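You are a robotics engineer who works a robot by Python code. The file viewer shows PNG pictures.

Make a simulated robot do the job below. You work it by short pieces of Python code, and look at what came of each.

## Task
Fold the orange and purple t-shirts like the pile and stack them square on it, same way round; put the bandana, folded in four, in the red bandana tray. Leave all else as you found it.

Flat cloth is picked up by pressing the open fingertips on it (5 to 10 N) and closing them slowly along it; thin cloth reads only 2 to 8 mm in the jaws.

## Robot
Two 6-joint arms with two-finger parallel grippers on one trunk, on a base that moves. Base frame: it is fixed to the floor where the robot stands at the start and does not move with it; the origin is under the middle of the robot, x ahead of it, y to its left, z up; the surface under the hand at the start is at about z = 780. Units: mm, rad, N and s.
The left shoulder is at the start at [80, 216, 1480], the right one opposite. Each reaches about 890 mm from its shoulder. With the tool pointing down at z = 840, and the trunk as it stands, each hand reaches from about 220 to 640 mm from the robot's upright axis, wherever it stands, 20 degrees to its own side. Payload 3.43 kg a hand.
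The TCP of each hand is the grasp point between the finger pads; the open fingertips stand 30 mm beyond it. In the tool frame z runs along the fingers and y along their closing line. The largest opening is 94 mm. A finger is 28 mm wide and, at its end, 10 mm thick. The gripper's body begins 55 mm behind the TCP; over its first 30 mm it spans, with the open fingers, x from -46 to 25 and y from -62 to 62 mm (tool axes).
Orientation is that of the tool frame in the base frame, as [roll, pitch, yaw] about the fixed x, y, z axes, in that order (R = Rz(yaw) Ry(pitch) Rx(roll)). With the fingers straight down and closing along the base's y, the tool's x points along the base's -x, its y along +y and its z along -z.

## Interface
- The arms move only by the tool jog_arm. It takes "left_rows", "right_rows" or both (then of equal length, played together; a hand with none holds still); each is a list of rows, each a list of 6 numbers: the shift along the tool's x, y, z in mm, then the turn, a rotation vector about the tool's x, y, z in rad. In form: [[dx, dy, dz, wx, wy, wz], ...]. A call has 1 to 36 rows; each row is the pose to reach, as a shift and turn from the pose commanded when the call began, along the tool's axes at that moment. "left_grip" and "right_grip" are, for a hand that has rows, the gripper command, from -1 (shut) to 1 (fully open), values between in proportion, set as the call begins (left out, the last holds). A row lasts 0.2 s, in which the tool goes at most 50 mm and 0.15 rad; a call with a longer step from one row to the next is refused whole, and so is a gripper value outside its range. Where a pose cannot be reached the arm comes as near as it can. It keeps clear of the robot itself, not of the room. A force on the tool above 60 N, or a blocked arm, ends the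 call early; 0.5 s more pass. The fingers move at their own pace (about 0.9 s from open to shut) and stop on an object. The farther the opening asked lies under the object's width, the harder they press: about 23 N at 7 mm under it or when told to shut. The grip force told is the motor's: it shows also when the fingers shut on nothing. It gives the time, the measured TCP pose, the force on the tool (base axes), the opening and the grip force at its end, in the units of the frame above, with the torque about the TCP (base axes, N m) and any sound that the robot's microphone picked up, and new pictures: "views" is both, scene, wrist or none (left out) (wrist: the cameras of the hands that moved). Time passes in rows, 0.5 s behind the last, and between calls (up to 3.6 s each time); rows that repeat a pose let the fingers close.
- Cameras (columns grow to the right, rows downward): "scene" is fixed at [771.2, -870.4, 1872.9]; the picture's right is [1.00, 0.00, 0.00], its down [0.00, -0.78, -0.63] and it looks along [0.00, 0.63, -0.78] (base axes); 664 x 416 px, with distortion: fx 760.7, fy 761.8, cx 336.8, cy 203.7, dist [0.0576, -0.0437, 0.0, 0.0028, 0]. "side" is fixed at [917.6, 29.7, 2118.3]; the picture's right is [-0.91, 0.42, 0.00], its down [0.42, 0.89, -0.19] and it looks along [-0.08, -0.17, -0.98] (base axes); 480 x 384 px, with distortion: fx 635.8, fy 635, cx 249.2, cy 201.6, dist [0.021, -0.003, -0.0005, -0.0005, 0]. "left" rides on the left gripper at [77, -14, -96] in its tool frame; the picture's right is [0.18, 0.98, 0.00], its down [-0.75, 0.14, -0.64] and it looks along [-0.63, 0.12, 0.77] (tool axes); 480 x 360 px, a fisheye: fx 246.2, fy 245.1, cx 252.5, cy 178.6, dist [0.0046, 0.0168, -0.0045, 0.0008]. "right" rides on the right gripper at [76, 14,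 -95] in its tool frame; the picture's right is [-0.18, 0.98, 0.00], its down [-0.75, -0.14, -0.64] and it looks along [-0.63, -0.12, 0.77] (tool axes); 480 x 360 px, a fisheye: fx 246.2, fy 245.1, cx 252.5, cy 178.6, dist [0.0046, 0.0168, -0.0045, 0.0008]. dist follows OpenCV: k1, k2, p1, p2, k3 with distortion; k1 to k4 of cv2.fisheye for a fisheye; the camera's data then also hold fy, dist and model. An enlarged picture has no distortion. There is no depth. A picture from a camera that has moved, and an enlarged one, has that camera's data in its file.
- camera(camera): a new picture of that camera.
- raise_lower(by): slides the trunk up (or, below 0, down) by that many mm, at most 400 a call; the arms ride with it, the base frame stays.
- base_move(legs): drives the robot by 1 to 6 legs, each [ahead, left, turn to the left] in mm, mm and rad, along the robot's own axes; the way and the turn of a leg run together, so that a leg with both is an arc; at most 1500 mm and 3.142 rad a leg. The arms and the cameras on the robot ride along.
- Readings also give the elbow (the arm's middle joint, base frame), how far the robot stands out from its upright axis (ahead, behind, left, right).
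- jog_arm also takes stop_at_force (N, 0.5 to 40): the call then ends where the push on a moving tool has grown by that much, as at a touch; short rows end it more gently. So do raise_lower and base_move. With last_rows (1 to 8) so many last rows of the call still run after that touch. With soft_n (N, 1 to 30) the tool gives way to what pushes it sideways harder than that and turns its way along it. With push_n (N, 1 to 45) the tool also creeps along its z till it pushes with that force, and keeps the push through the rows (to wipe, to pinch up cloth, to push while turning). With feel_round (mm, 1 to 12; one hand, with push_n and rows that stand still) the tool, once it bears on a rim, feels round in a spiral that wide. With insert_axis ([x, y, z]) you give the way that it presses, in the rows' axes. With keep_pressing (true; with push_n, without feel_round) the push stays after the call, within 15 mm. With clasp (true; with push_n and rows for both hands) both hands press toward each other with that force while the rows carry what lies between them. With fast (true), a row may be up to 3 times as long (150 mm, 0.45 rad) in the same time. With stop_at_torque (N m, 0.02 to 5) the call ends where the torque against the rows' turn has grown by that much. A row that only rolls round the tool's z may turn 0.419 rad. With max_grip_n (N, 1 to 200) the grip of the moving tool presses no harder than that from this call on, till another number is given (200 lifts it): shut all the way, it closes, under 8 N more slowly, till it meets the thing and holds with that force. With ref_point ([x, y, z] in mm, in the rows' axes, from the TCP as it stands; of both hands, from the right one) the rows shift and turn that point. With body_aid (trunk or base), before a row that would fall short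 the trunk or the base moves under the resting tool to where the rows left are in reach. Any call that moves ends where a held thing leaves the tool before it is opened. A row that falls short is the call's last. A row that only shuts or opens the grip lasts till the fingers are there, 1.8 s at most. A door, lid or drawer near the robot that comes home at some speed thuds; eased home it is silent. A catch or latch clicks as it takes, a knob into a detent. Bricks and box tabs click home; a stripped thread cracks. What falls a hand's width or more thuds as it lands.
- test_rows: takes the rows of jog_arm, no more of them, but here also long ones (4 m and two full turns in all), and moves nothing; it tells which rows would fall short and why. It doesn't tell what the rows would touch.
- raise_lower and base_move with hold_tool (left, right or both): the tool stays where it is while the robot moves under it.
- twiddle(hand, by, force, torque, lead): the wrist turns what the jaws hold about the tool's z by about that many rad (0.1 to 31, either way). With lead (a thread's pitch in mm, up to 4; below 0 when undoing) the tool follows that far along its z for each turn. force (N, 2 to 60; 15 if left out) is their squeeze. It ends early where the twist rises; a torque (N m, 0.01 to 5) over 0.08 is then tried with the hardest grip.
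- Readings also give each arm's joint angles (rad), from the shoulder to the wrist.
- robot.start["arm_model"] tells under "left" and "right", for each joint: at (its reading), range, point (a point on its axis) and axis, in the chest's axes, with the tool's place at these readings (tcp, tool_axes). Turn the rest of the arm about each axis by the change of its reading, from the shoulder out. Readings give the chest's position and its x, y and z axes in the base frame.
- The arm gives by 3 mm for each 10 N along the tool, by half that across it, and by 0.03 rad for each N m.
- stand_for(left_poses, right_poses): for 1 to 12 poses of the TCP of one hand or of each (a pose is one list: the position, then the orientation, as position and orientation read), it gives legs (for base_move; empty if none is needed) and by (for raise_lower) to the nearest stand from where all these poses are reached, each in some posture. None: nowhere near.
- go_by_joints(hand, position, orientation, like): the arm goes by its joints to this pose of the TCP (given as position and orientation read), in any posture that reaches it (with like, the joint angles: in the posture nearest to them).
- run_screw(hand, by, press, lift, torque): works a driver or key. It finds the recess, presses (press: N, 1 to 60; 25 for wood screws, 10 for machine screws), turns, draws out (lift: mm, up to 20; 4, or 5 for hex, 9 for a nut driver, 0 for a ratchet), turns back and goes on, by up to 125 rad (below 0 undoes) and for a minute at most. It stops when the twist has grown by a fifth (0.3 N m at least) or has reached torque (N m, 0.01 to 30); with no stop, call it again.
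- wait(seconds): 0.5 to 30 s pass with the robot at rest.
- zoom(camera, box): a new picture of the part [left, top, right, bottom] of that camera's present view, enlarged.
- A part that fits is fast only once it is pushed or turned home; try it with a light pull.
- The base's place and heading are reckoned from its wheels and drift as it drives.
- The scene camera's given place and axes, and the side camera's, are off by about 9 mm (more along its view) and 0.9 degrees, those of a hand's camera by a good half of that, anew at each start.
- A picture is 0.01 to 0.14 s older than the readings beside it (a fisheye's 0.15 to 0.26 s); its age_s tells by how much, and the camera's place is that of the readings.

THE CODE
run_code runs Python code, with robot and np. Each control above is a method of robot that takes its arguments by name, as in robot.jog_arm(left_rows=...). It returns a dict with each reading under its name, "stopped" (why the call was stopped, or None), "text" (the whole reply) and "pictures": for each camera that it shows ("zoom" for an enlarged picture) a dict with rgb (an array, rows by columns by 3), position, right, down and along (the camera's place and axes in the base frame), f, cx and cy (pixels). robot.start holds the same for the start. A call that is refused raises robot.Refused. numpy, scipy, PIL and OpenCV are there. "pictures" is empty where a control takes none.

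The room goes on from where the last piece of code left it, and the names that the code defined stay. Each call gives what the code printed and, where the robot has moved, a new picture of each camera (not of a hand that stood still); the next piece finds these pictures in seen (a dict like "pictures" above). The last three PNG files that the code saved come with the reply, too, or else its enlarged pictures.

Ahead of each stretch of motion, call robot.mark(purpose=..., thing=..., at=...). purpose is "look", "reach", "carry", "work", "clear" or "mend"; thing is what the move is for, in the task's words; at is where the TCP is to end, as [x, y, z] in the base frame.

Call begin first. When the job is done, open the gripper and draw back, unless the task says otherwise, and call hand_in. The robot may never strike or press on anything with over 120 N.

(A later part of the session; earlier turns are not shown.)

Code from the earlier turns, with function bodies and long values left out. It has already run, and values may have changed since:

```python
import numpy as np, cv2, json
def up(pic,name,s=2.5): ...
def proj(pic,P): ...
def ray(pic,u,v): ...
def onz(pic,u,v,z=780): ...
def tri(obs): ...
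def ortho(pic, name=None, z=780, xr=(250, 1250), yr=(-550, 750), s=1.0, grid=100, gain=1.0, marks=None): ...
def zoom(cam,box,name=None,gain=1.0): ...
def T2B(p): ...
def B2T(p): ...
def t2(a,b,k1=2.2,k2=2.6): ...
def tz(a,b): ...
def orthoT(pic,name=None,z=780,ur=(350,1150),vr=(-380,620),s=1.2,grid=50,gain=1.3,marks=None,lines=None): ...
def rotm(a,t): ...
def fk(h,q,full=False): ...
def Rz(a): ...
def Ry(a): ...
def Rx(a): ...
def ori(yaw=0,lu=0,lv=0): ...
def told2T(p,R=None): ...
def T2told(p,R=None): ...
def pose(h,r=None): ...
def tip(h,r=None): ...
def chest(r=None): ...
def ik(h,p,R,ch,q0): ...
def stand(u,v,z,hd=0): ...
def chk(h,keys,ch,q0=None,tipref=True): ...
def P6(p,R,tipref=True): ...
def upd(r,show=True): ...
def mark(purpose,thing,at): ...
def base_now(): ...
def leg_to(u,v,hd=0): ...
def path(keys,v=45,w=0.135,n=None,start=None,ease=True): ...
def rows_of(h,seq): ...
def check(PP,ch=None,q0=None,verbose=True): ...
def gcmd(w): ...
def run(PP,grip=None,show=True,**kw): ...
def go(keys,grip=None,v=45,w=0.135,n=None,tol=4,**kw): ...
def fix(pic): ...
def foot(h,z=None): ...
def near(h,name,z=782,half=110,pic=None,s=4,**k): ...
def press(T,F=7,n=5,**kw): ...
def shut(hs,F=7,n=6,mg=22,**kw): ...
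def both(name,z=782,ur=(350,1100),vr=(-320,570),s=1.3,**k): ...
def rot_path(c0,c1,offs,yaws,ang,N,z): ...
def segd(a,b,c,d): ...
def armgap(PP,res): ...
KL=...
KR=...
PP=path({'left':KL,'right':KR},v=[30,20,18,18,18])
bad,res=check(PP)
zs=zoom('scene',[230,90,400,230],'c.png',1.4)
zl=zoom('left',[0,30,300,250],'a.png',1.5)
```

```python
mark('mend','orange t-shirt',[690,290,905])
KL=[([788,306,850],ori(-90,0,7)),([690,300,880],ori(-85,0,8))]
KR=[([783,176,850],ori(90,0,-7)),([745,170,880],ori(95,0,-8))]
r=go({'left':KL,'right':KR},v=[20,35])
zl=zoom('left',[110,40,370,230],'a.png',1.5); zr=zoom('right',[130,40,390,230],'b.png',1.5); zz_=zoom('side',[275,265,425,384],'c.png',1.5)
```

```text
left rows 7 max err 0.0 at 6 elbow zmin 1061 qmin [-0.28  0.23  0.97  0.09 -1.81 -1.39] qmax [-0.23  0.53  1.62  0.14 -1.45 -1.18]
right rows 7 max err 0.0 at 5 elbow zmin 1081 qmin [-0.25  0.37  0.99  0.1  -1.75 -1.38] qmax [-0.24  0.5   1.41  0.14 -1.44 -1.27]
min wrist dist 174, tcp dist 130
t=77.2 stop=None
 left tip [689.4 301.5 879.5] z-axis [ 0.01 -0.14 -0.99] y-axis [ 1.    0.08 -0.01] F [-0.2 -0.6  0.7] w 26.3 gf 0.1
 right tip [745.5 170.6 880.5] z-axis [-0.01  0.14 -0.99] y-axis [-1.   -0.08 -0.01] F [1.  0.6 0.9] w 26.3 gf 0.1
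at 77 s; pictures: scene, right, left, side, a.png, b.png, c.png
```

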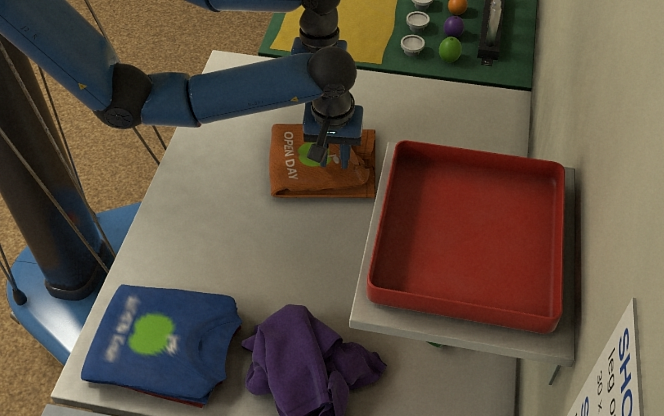

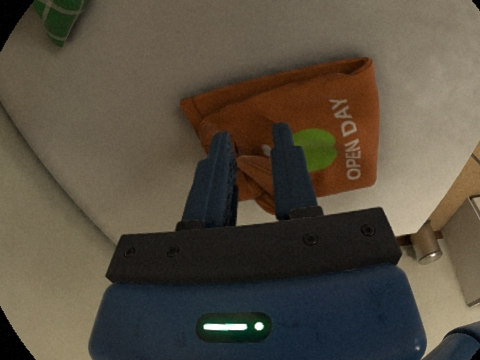

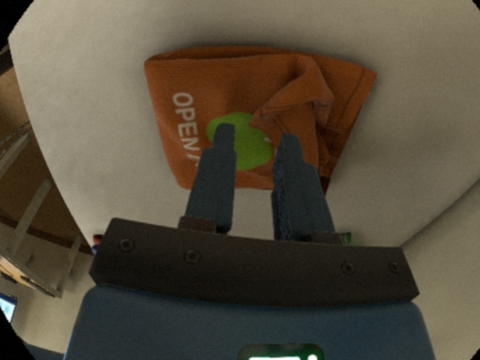

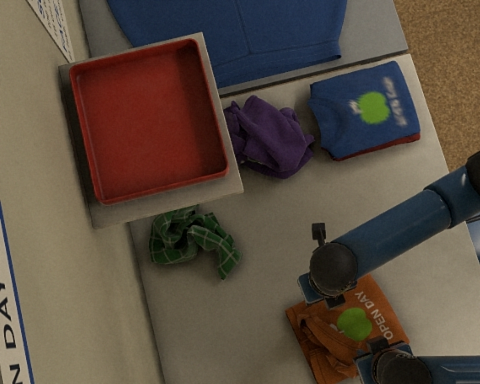

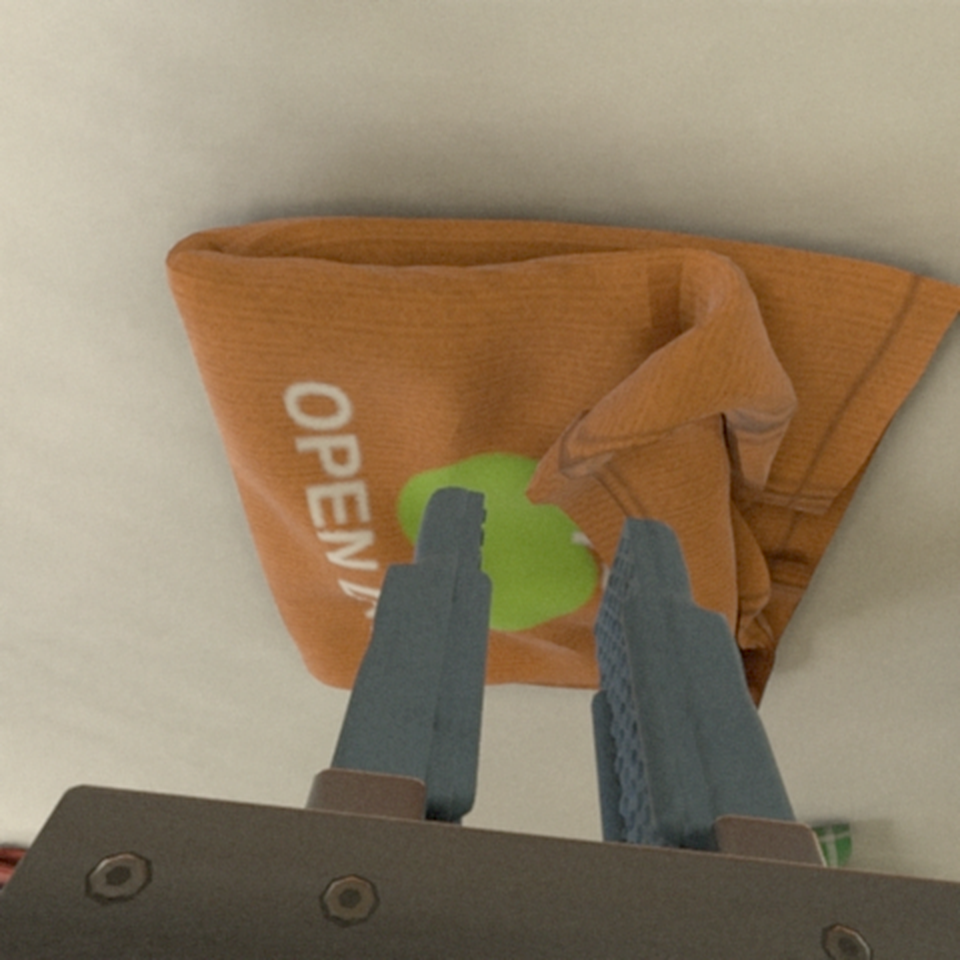

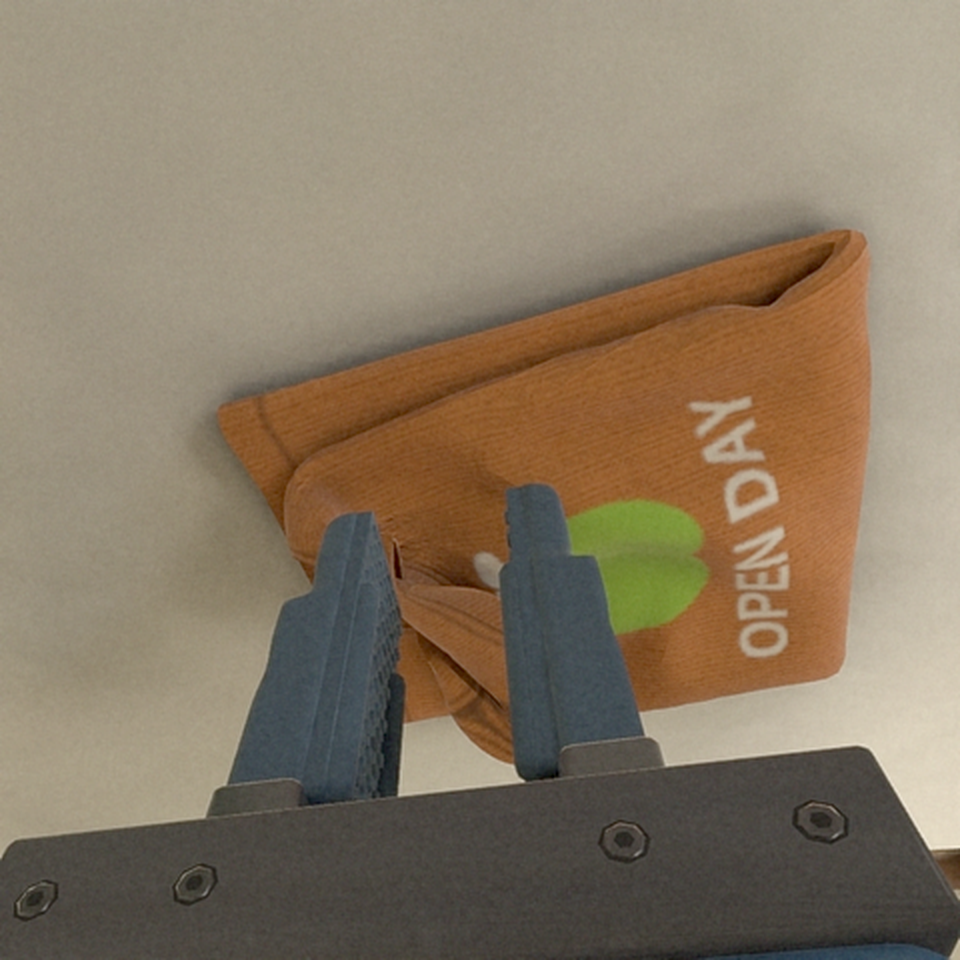

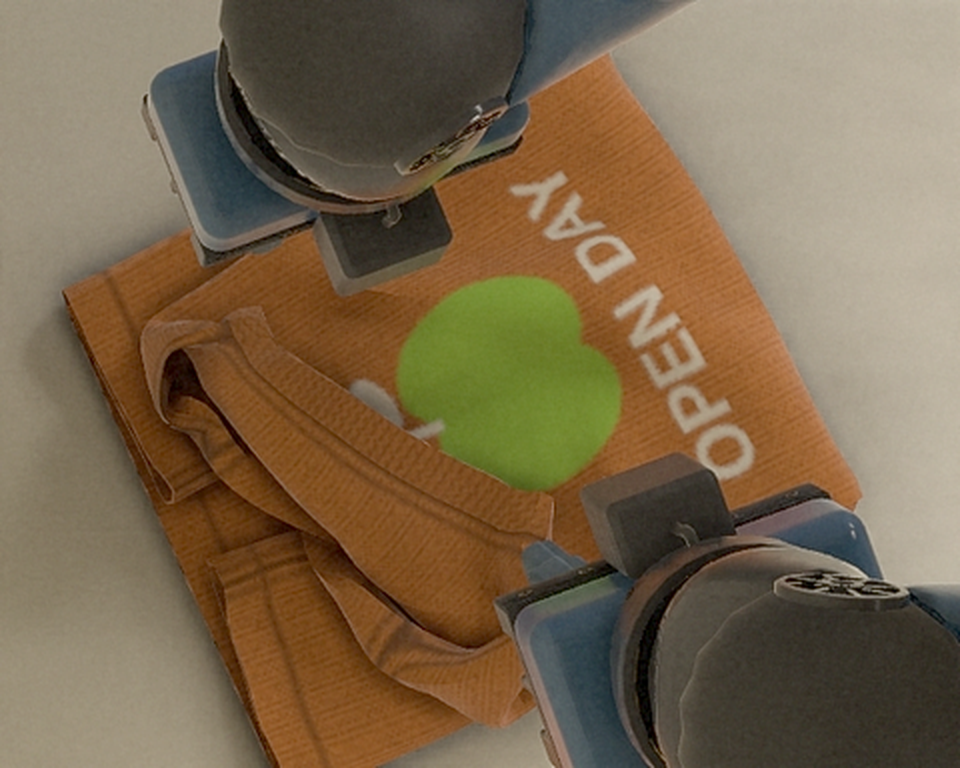

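```python
zs=zoom('scene',[260,110,390,210],'a.png',1.5)
def T3(*obs):
    p,e=tri([(o[0],o[1]/2,o[2]/2) for o in obs]); return B2T(p).round(),np.round(e,1)
ZL,ZR=fix(zl),fix(zr)
print('collar L',T3((ZL,530,497),(zz_,552,496)))
print('collar R',T3((ZR,400,578),(zz_,262,308)), T3((ZR,397,542),(zz_,262,308)))
print('hem R',T3((ZR,219,407),(zz_,64,292)))
print('fold L',T3((ZL,170,262),(zz_,860,497)))
print('logo notch',T3((ZR,700,557),(zz_,582,343)))
print('leaf',T3((ZL,574,539),(zz_,440,424)))
print('O',T3((ZL,316,402),(zz_,727,455),(ZR,765,640)))
print('flapL corner',T3((ZL,822,512),(zz_,210,560)))
orthoT(zz_,'b.png',z=805,ur=(560,860),vr=(120,400),s=3.2,grid=20)
```

```text
collar L (array([692., 280., 832.]), array([0.3, 0.3]))
collar R (array([762., 202., 852.]), array([2.6, 2.6])) (array([762., 202., 838.]), array([1.3, 1.3]))
hem R (array([816., 182., 788.]), array([2.8, 2.8]))
fold L (array([595., 306., 812.]), array([0.3, 0.3]))
logo notch (array([667., 238., 815.]), array([0.8, 0.8]))
leaf (array([714., 251., 807.]), array([0.8, 0.8]))
O (array([634., 282., 815.]), array([2.2, 1.5, 3.5]))
flapL corner (array([795., 273., 790.]), array([0.7, 0.7]))
at 77 s; pictures: a.png, b.png
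```

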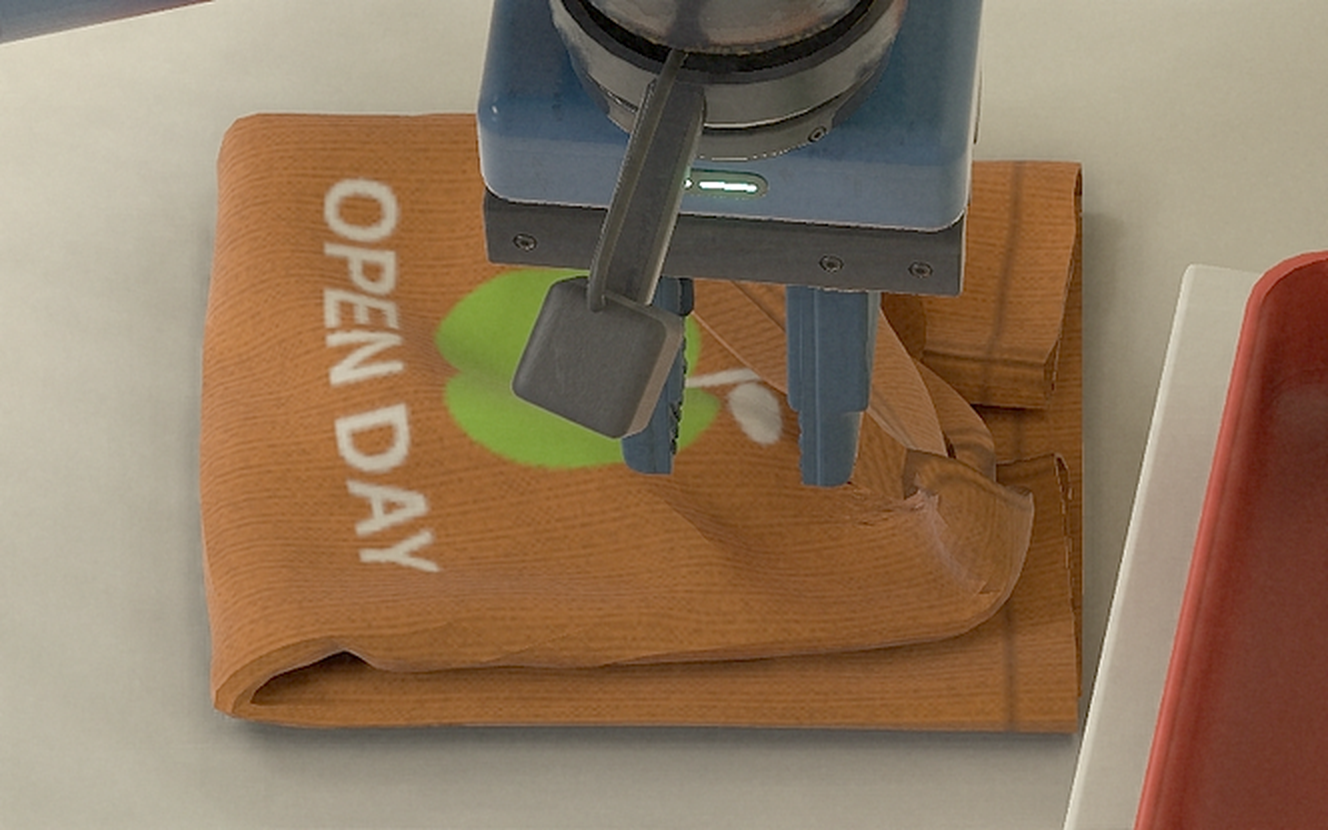

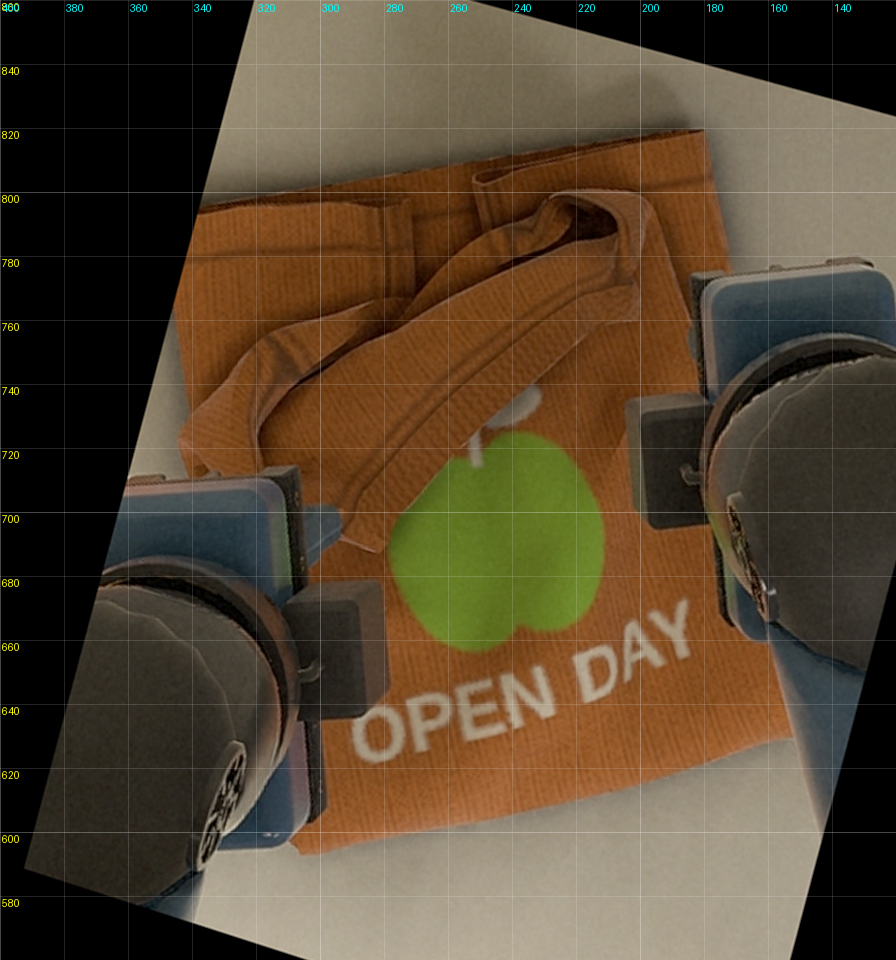

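```python
RL=ori(-48,-31,-10); RR=ori(132,-13,-30)
tL=np.array([708,281,822.]); tR=np.array([763,221,828.])
nn=np.array([0.74,0.67,0])
mark('mend','orange t-shirt',tL-30*RL[:,2])
KL=[(tL-nn*30+[0,0,32],ori(-55,-26,-6)),(tL-nn*20+[0,0,9],RL),(tL,RL)]
KR=[(tR-nn*30+[0,0,32],ori(125,-11,-27)),(tR-nn*20+[0,0,9],RR),(tR,RR)]
PP=path({'left':KL,'right':KR},v=[35,20,12]); bad,res=check(PP); print(armgap(PP,res))
t=robot.test_rows(**{h+'_rows':rows_of(h,s) for h,s in PP.items()})['text']; print(t)
if bad<2 and t.startswith('every'):
    r=run(PP,grip={'left':32,'right':32})
    zl=zoom('left',[150,60,350,210],'a.png',1.5); zr=zoom('right',[150,60,350,210],'b.png',1.5); zz_=zoom('side',[275,265,425,384],'c.png',1.5)
```

```text
left rows 10 max err 0.0 at 3 elbow zmin 1044 qmin [-0.64  0.05  1.54 -0.47 -1.77 -1.11] qmax [-0.31  0.21  1.72  0.11 -1.26 -0.17]
right rows 10 max err 0.0 at 4 elbow zmin 1057 qmin [-0.23  0.2   1.31  0.16 -1.73 -2.19] qmax [-0.16  0.36  1.53  0.49 -1.26 -1.43]
min wrist dist 182, tcp dist 94
[157. 143. 133. 126. 121. 118. 119. 119. 119. 119.]
every row is in reach
t=79.7 stop=None
 left tip [708.2 280.5 822. ] z-axis [ 0.51  0.16 -0.84] y-axis [0.61 0.62 0.49] F [ 1.3 -2.5  1.3] w 32.4 gf 0.1
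 right tip [763.  220.7 828.4] z-axis [ 0.22  0.49 -0.84] y-axis [-0.69 -0.54 -0.49] F [ 0.8 -0.1  0.9] w 32.4 gf 0.2
at 83 s; pictures: scene, right, left, side, a.png, b.png, c.png
```

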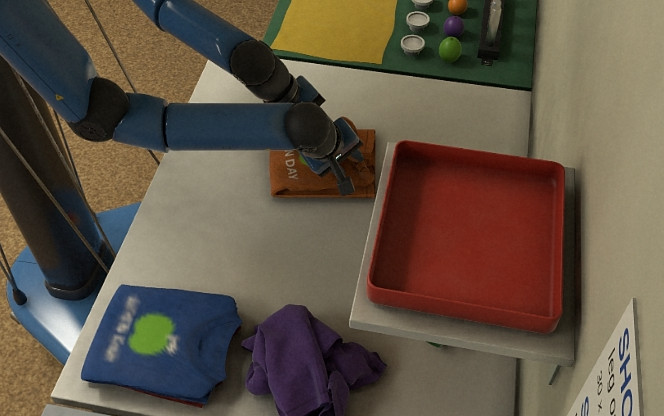

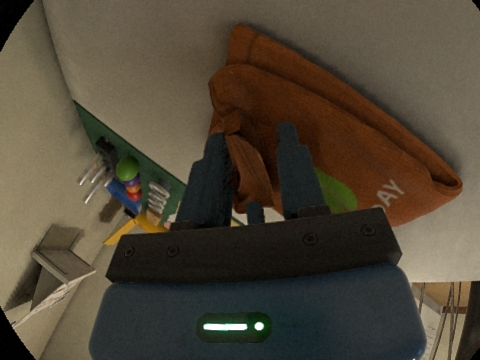

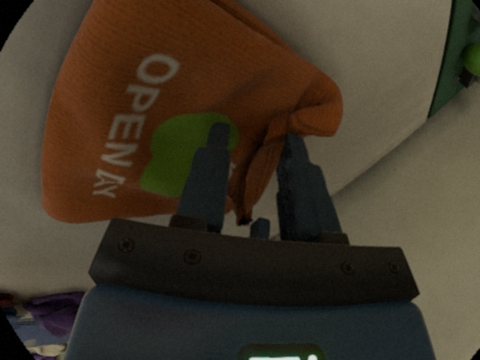

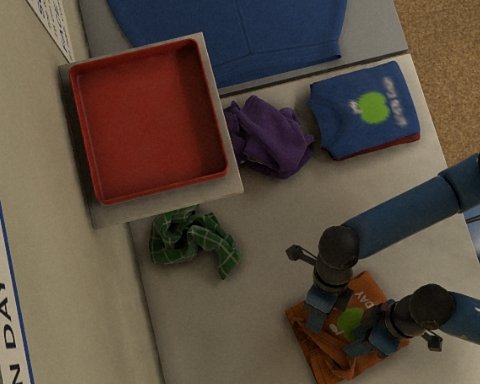

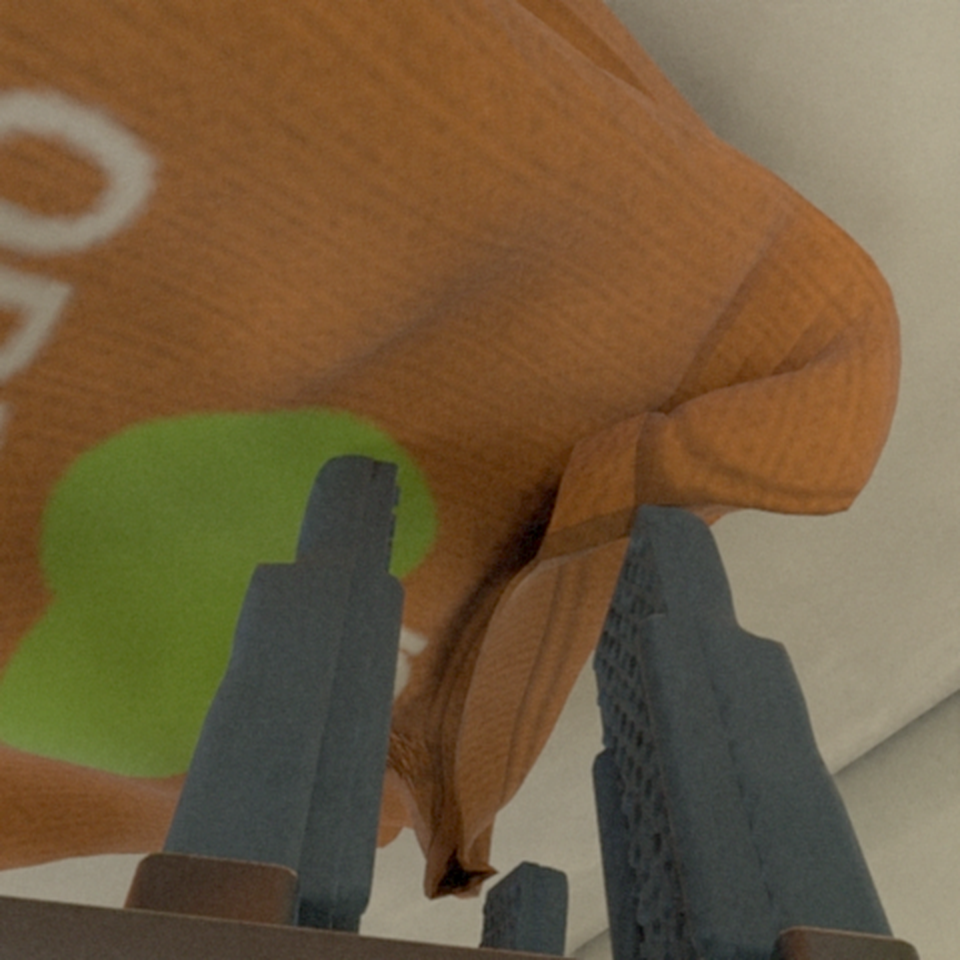

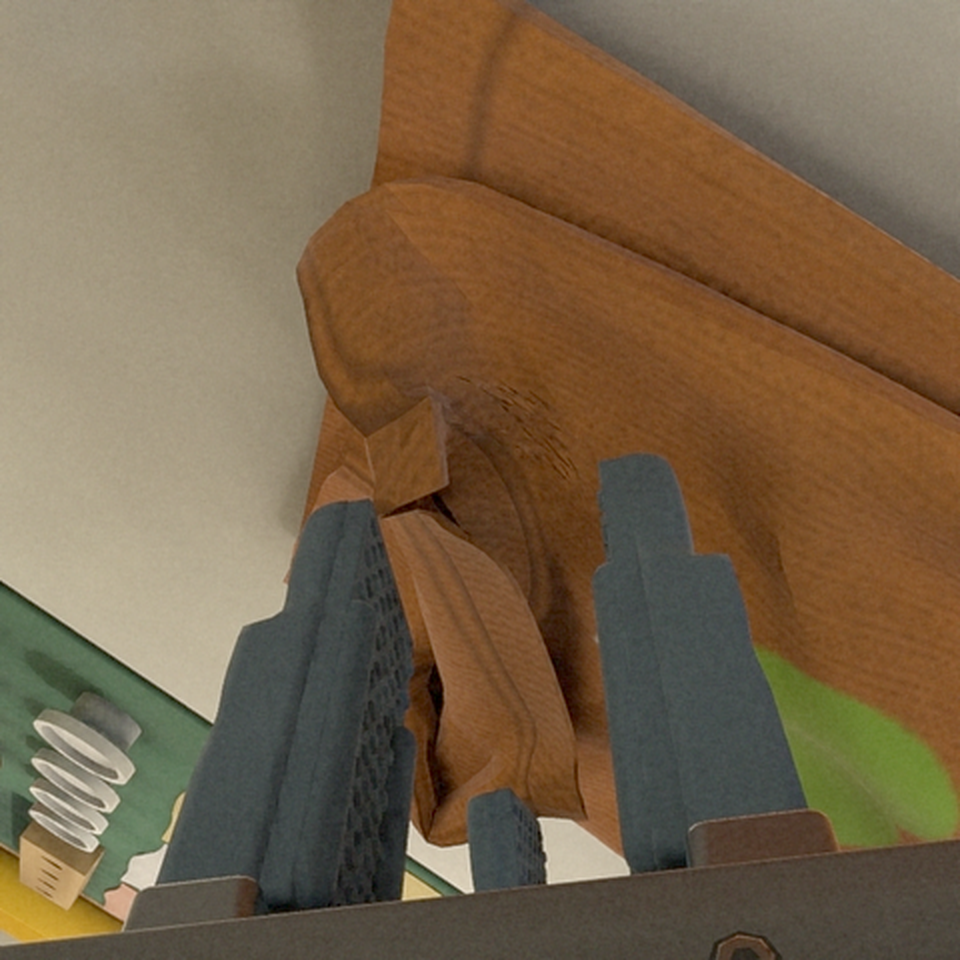

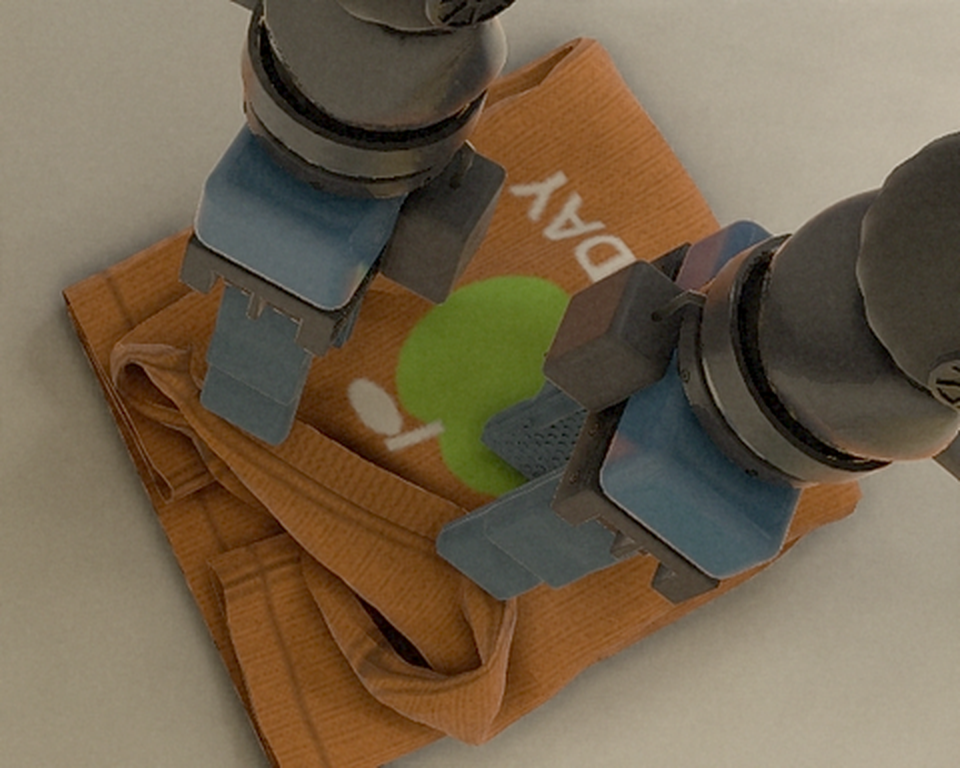

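```python
ZL,ZR=fix(zl),fix(zr)
def curve_tri(picA,pa,picB,curve,zs_=np.arange(785,900,1.)):
    cv_=np.array(curve,float)/2; cs=np.concatenate([np.linspace(cv_[i],cv_[i+1],30) for i in range(len(cv_)-1)])
    P=np.array([onz(picA,pa[0]/2,pa[1]/2,z) for z in zs_]); uv=proj(picB,P)
    d=np.linalg.norm(uv[:,None]-cs[None],axis=2).min(1); i=d.argmin(); return B2T(P[i]).round(),round(d[i],1)
def intool(h,p): 
    q,R=pose(h); return (R.T@(np.array(p)-q)).round()
for pa in[(460,510),(385,460),(310,425)]:
    a=curve_tri(zz_,pa,ZL,[(540,562),(495,615),(468,700),(455,780),(450,860)]); b=curve_tri(zz_,pa,ZR,[(420,512),(480,552),(530,620),(562,700),(578,780)])
    print(pa,a,b,intool('left',a[0]),intool('right',b[0]))
print(T3((ZL,540,562),(ZR,582,818)),T3((ZL,428,897),(ZR,447,487)))
```

```text
(460, 510) (array([719., 277., 823.]), np.float64(0.3)) (array([718., 277., 820.]), np.float64(0.2)) [-9.  5. 34.] [-68.   5.  55.]
(385, 460) (array([737., 256., 822.]), np.float64(0.7)) (array([737., 256., 819.]), np.float64(0.4)) [-36.   2.  41.] [-40.   4.  50.]
(310, 425) (array([756., 240., 821.]), np.float64(0.6)) (array([756., 240., 820.]), np.float64(1.3)) [-60.   3.  49.] [-16.  -1.  45.]
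(array([709., 284., 827.]), array([0.7, 0.7])) (array([773., 212., 833.]), array([1.4, 1.4]))
at 83 s; pictures: none, as the robot has not moved
```

```python
nn=np.array([0.72,0.69,0]); ee=np.array([0.69,-0.72,0])
def lean2(yaw,vec): return ori(yaw,vec[0],vec[1])
RL=lean2(-46,-44*nn-14*ee); RR=lean2(134,-44*nn+14*ee)
EL=np.array([714,279,0.]); ER=np.array([765,227,0.])
mark('mend','orange t-shirt',EL+27*nn+[0,0,819]-30*RL[:,2])
KL=[(EL+11*nn+[0,0,833],RL),(EL+27*nn+[0,0,819],RL)]
KR=[(ER+11*nn+[0,0,834],RR),(ER+27*nn+[0,0,820],RR)]
PP=path({'left':KL,'right':KR},v=[10,9],w=0.09); bad,res=check(PP); print(armgap(PP,res))
t=robot.test_rows(**{h+'_rows':rows_of(h,s) for h,s in PP.items()})['text']; print(t)
if bad<2 and t.startswith('every'):
    r=run(PP,grip={'left':44,'right':44})
    zl=zoom('left',[150,60,350,210],'a.png',1.5); zr=zoom('right',[150,60,350,210],'b.png',1.5); zz_=zoom('side',[275,265,425,384],'c.png',1.5)
```

```text
left rows 7 max err 0.0 at 2 elbow zmin 1045 qmin [-0.68  0.06  1.38 -0.77 -1.25 -0.15] qmax [-0.61  0.1   1.53 -0.52 -1.16  0.03]
right rows 7 max err 0.0 at 2 elbow zmin 1056 qmin [-0.17  0.2   1.18  0.53 -1.21 -2.43] qmax [-0.15  0.25  1.33  0.73 -1.   -2.22]
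min wrist dist 175, tcp dist 85
[117. 114. 111. 110. 109. 109. 110.]
every row is in reach
t=85.9 stop=None
 left tip [733.1 297.8 819. ] z-axis [ 0.64  0.32 -0.69] y-axis [0.46 0.57 0.69] F [ 1.3 -4.4  1.8] w 44.3 gf 0.0
 right tip [784.  245.8 820.3] z-axis [ 0.34  0.63 -0.7 ] y-axis [-0.58 -0.44 -0.69] F [-0.1 -0.7  0.2] w 44.3 gf 0.0
at 89 s; pictures: scene, right, left, side, a.png, b.png, c.png
```

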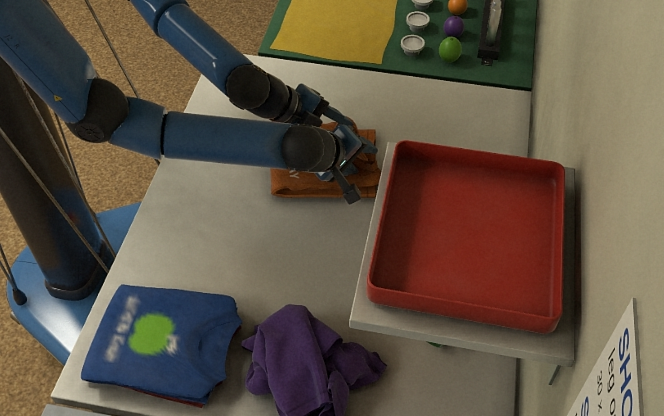

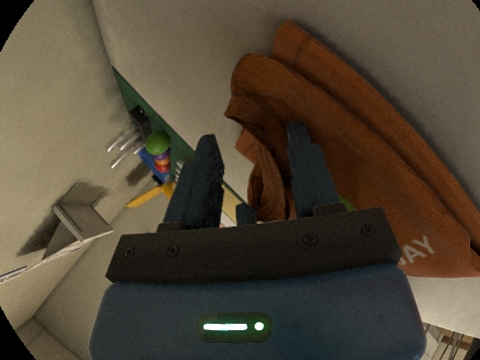

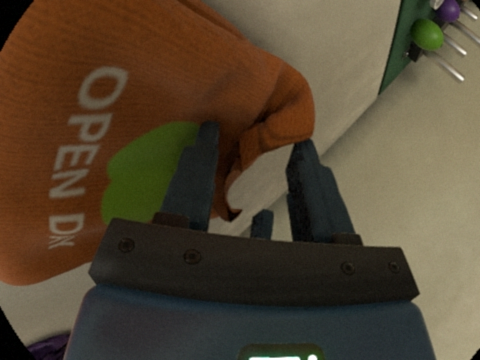

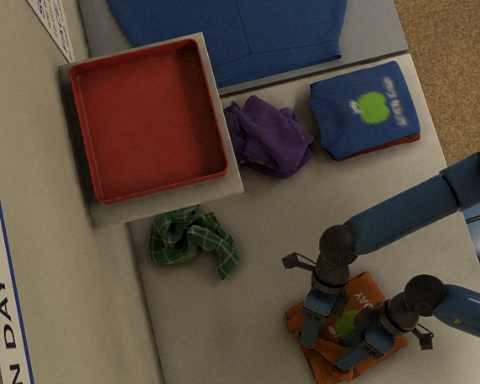

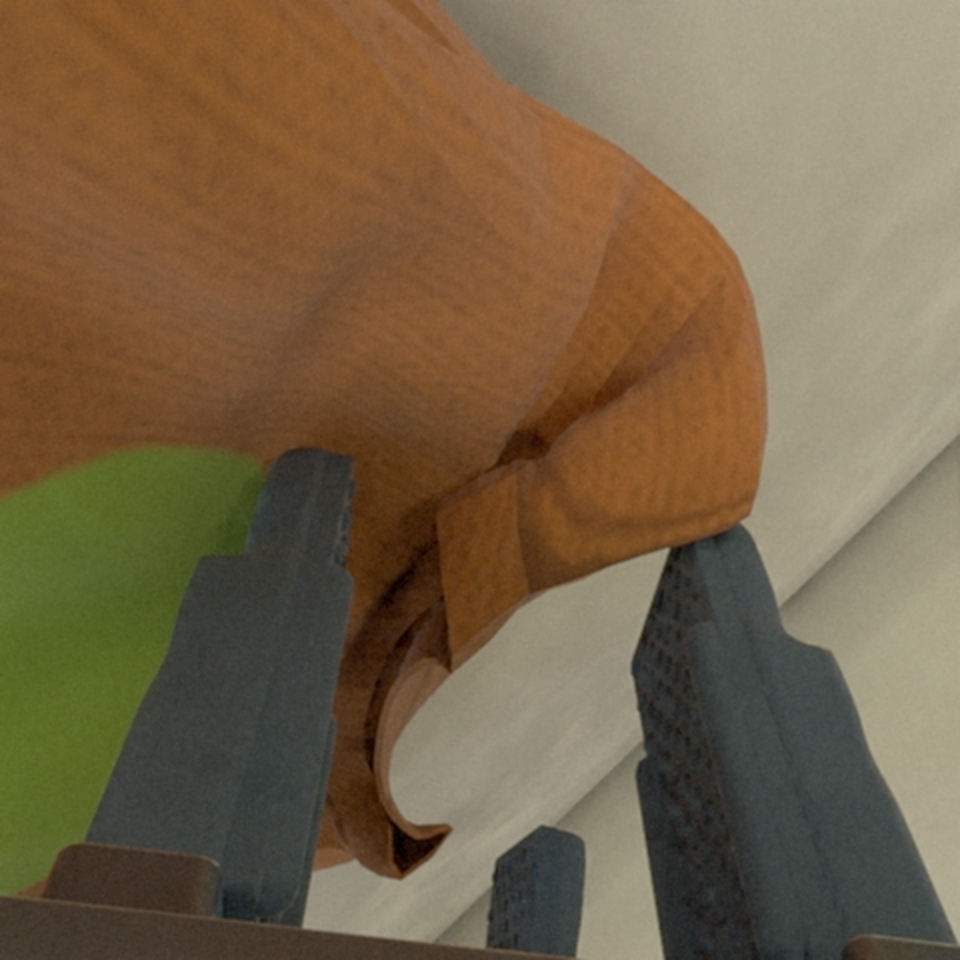

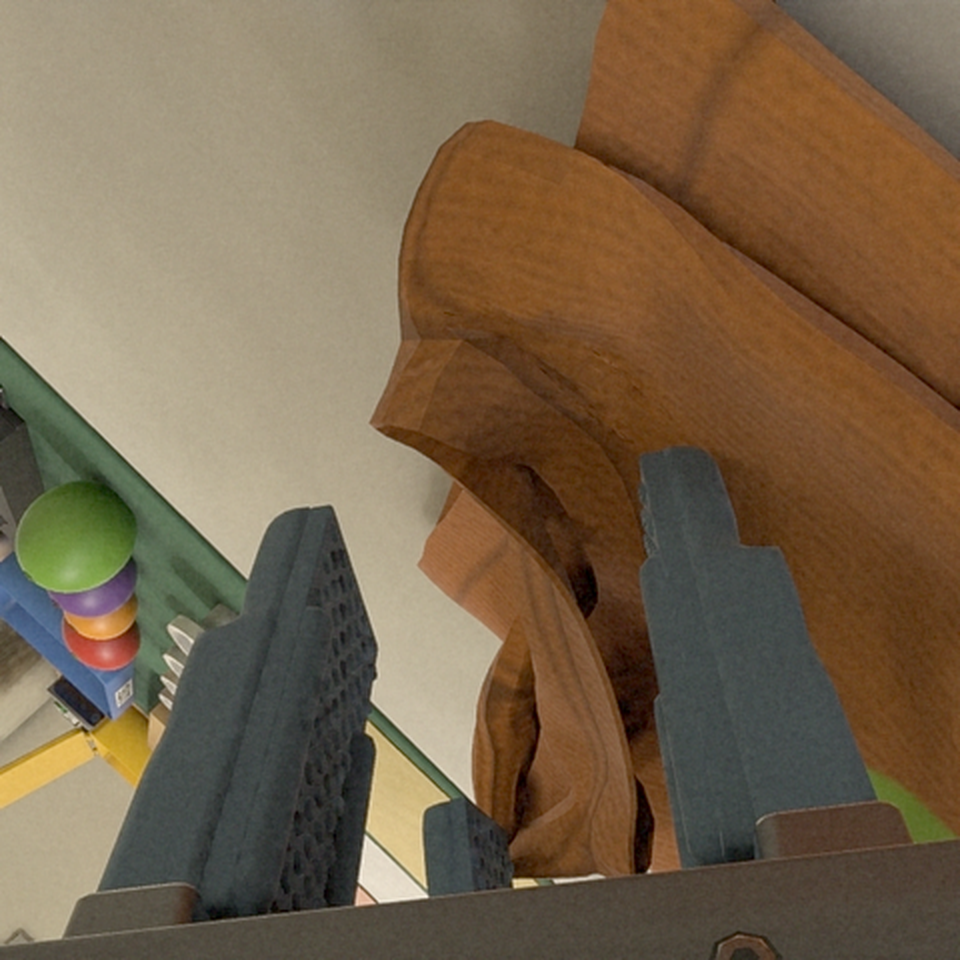

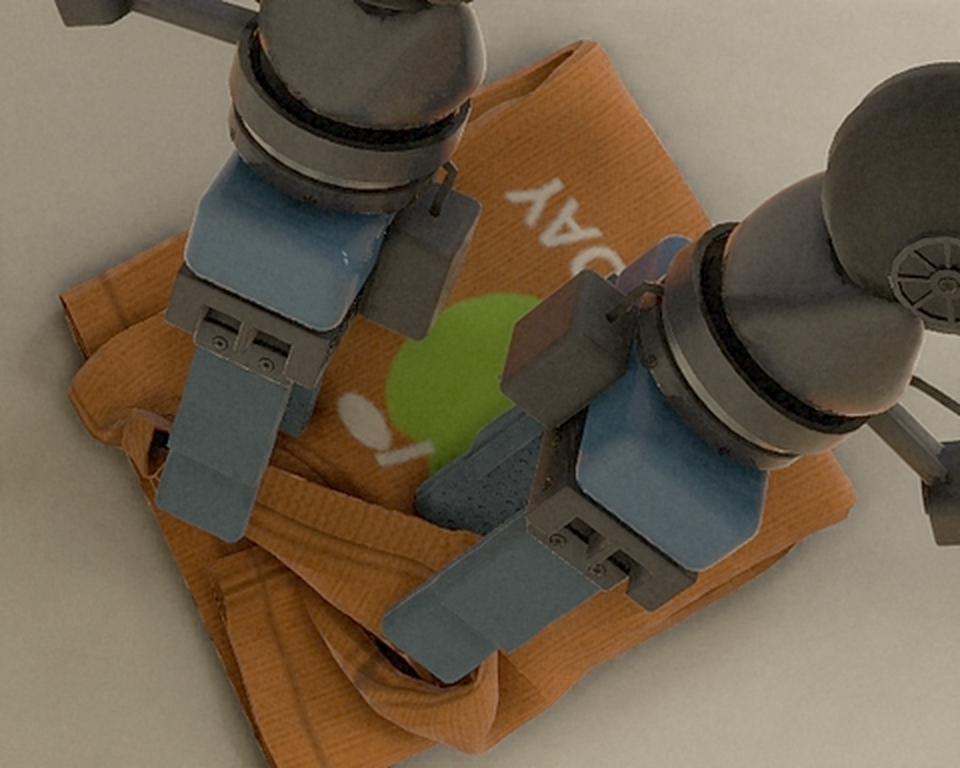

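```python
ZL,ZR=fix(zl),fix(zr)
a=T3((ZL,452,668),(ZR,636,872)); print('collar L',a,intool('left',a[0]))
a=T3((ZL,450,828),(ZR,372,424),(zz_,130,412)); print('collar R',a,intool('right',a[0]))
for pa in[(470,533),(420,514),(350,495),(285,470)]:
    a=curve_tri(zz_,pa,ZL,[(452,668),(420,660),(390,690),(378,760),(385,810),(400,835)]); b=curve_tri(zz_,pa,ZR,[(372,424),(450,475),(540,560),(600,670),(630,770),(636,872)])
    print(pa,a,b,intool('left',b[0]),intool('right',b[0]))
print('shoulder L',T3((ZL,752,515),(ZR,420,567)))
```

```text
collar L (array([723., 283., 829.]), array([1.5, 1.5])) [-7. -6. 12.]
collar R (array([809., 233., 824.]), array([10. ,  4.1, 10.8])) [ 26. -11.  28.]
(470, 533) (array([719., 284., 832.]), np.float64(0.2)) (array([718., 284., 827.]), np.float64(8.9)) [-3. -9. 10.] [-75.  17.  27.]
(420, 514) (array([731., 275., 823.]), np.float64(1.4)) (array([731., 275., 824.]), np.float64(1.0)) [-17. -10.  18.] [-59.  15.  28.]
(350, 495) (array([750., 264., 819.]), np.float64(1.1)) (array([750., 264., 817.]), np.float64(0.8)) [-36. -13.  31.] [-36.  14.  32.]
(285, 470) (array([768., 251., 819.]), np.float64(0.3)) (array([767., 252., 816.]), np.float64(1.0)) [-55. -13.  39.] [-16.  10.  31.]
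shoulder L (array([791., 328., 813.]), array([13.8, 13.8]))
at 89 s; pictures: none, as the robot has not moved
```

```python
mark('mend','orange t-shirt',[800,320,835])
tr=tip('right')+[0,0,-4]
r=run({'left':[(pose('left')[0],pose('left')[1])]*4,'right':[(tr-30*RR[:,2],RR)]*4},grip={'left':0})
if r['left_gripper_width']>0.8:
    KL=[([748,308,852],ori(-58,-28,-2)),([785,318,845],ori(-74,-12,8)),([801,318,806],ori(-82,-2,12))]
    r=go({'left':KL},v=16,w=0.11)
zl=zoom('left',[110,40,370,230],'a.png',1.5); zr=zoom('right',[150,30,400,230],'b.png',1.5); zz_=zoom('side',[275,265,425,384],'c.png',1.5)
```

```text
t=91.5 stop=None
 left tip [733.3 297.6 818.4] z-axis [ 0.64  0.32 -0.69] y-axis [0.46 0.57 0.69] F [ 1.2 -4.   1.4] w 2.9 gf 22.9
 right tip [783.9 245.6 816. ] z-axis [ 0.34  0.64 -0.69] y-axis [-0.58 -0.44 -0.69] F [ 2.1 -0.4  1. ] w 44.3 gf 0.0
left rows 12 max err 0.0 at 0 elbow zmin 1046 qmin [-0.61  0.07  0.9  -0.69 -1.45 -1.31] qmax [-0.17  0.54  1.61  0.21 -1.17 -0.06]
t=94.6 stop=None
 left tip [801.1 317.8 806.9] z-axis [ 0.04 -0.2  -0.98] y-axis [0.99 0.14 0.01] F [ 0.4 -1.3  1.4] w 2.9 gf 23.5
 right tip [784.1 245.6 815.9] z-axis [ 0.34  0.64 -0.69] y-axis [-0.58 -0.44 -0.69] F [1.1 0.6 2. ] w 44.3 gf 0.1
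at 97 s; pictures: scene, right, left, side, a.png, b.png, c.png
```

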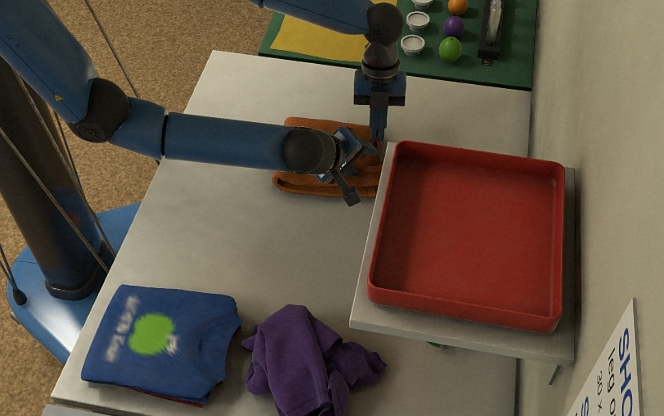

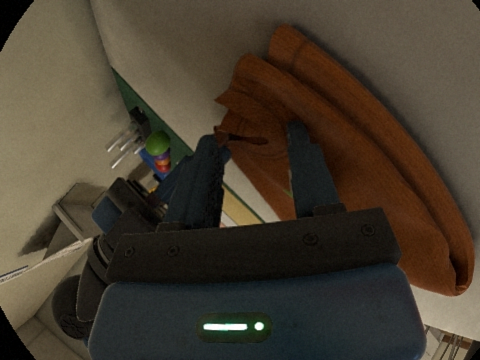

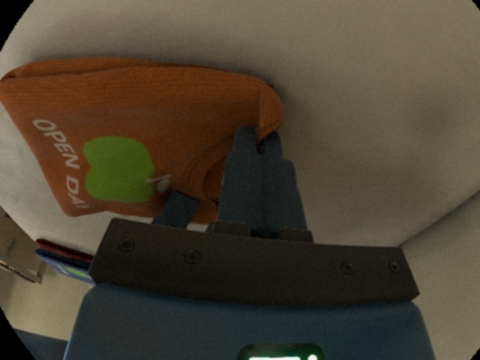

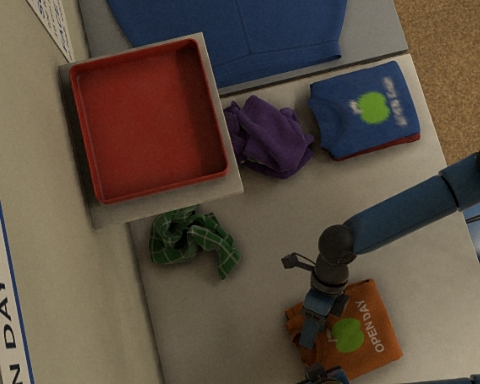

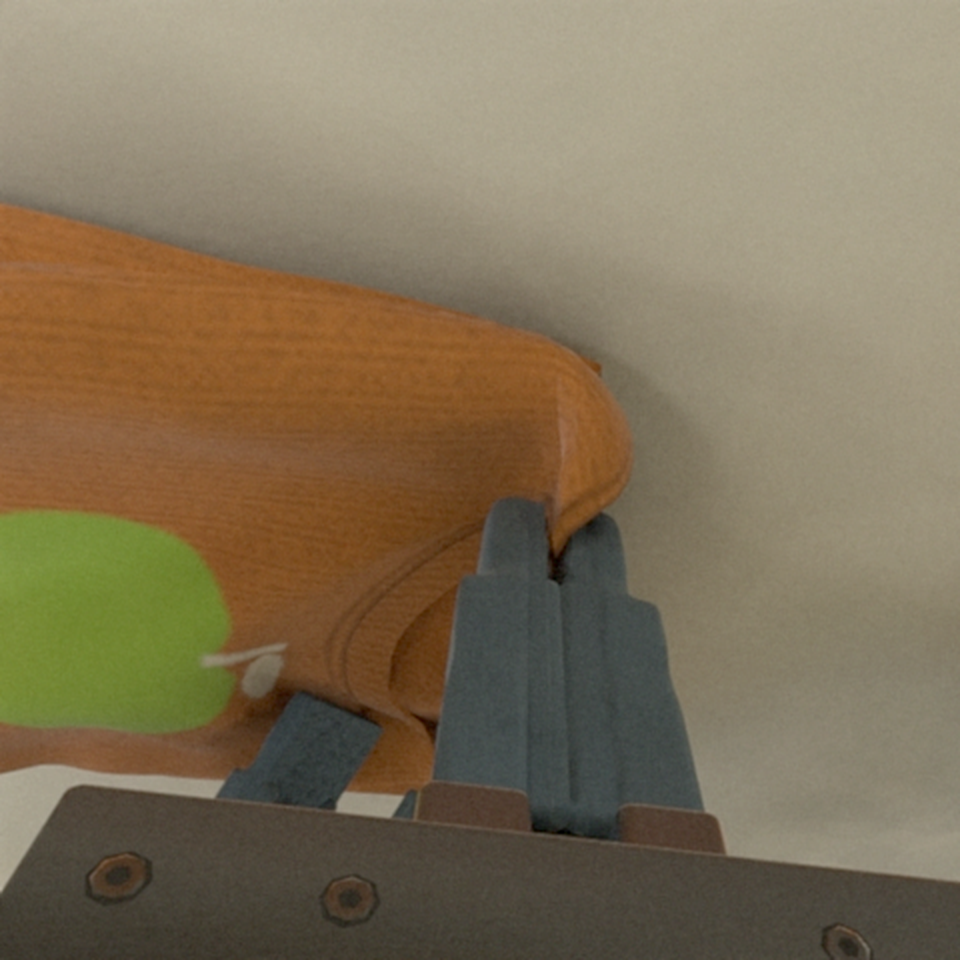

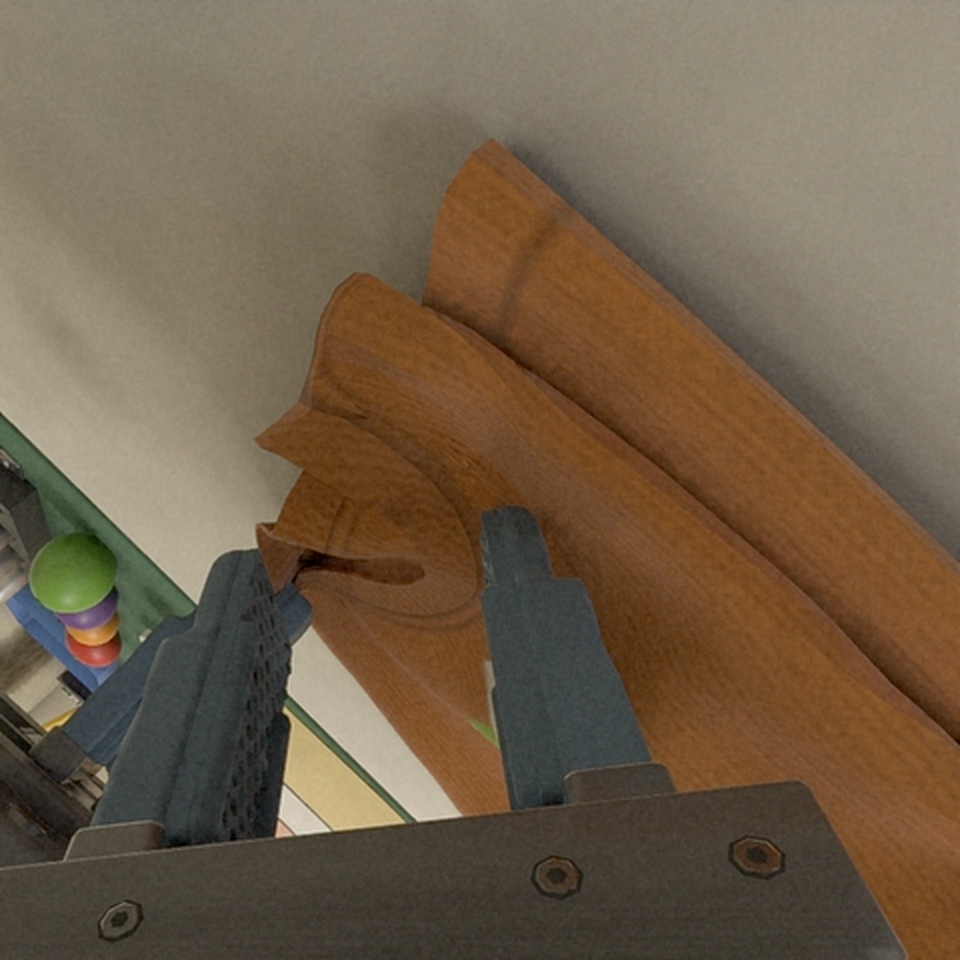

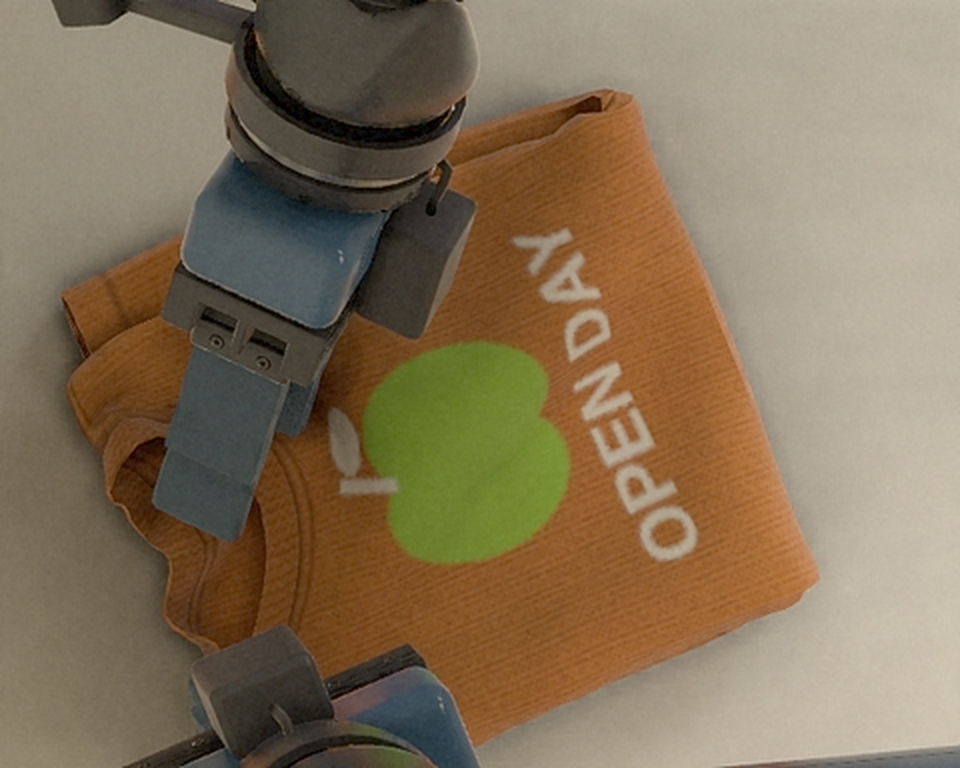

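```python
ZL,ZR=fix(zl),fix(zr)
orthoT(zz_,'a.png',z=797,ur=(560,880),vr=(130,410),s=3,grid=20)
orthoT(ZL,'b.png',z=797,ur=(560,880),vr=(130,410),s=3,grid=20,lines=foot('left'))
zs=zoom('scene',[260,100,400,210],'c.png',1.5)
print('hem R',T3((ZR,492,140),(zz_,62,295)),'shoulder R',T3((ZR,358,272),(zz_,68,385)),'collar R',T3((ZR,256,440),(zz_,106,455)))
```

```text
hem R (array([816., 183., 791.]), array([3.4, 3.4])) shoulder R (array([822., 210., 797.]), array([3.1, 3.1])) collar R (array([818., 233., 819.]), array([2.6, 2.6]))
at 102 s; pictures: a.png, b.png, c.png
```

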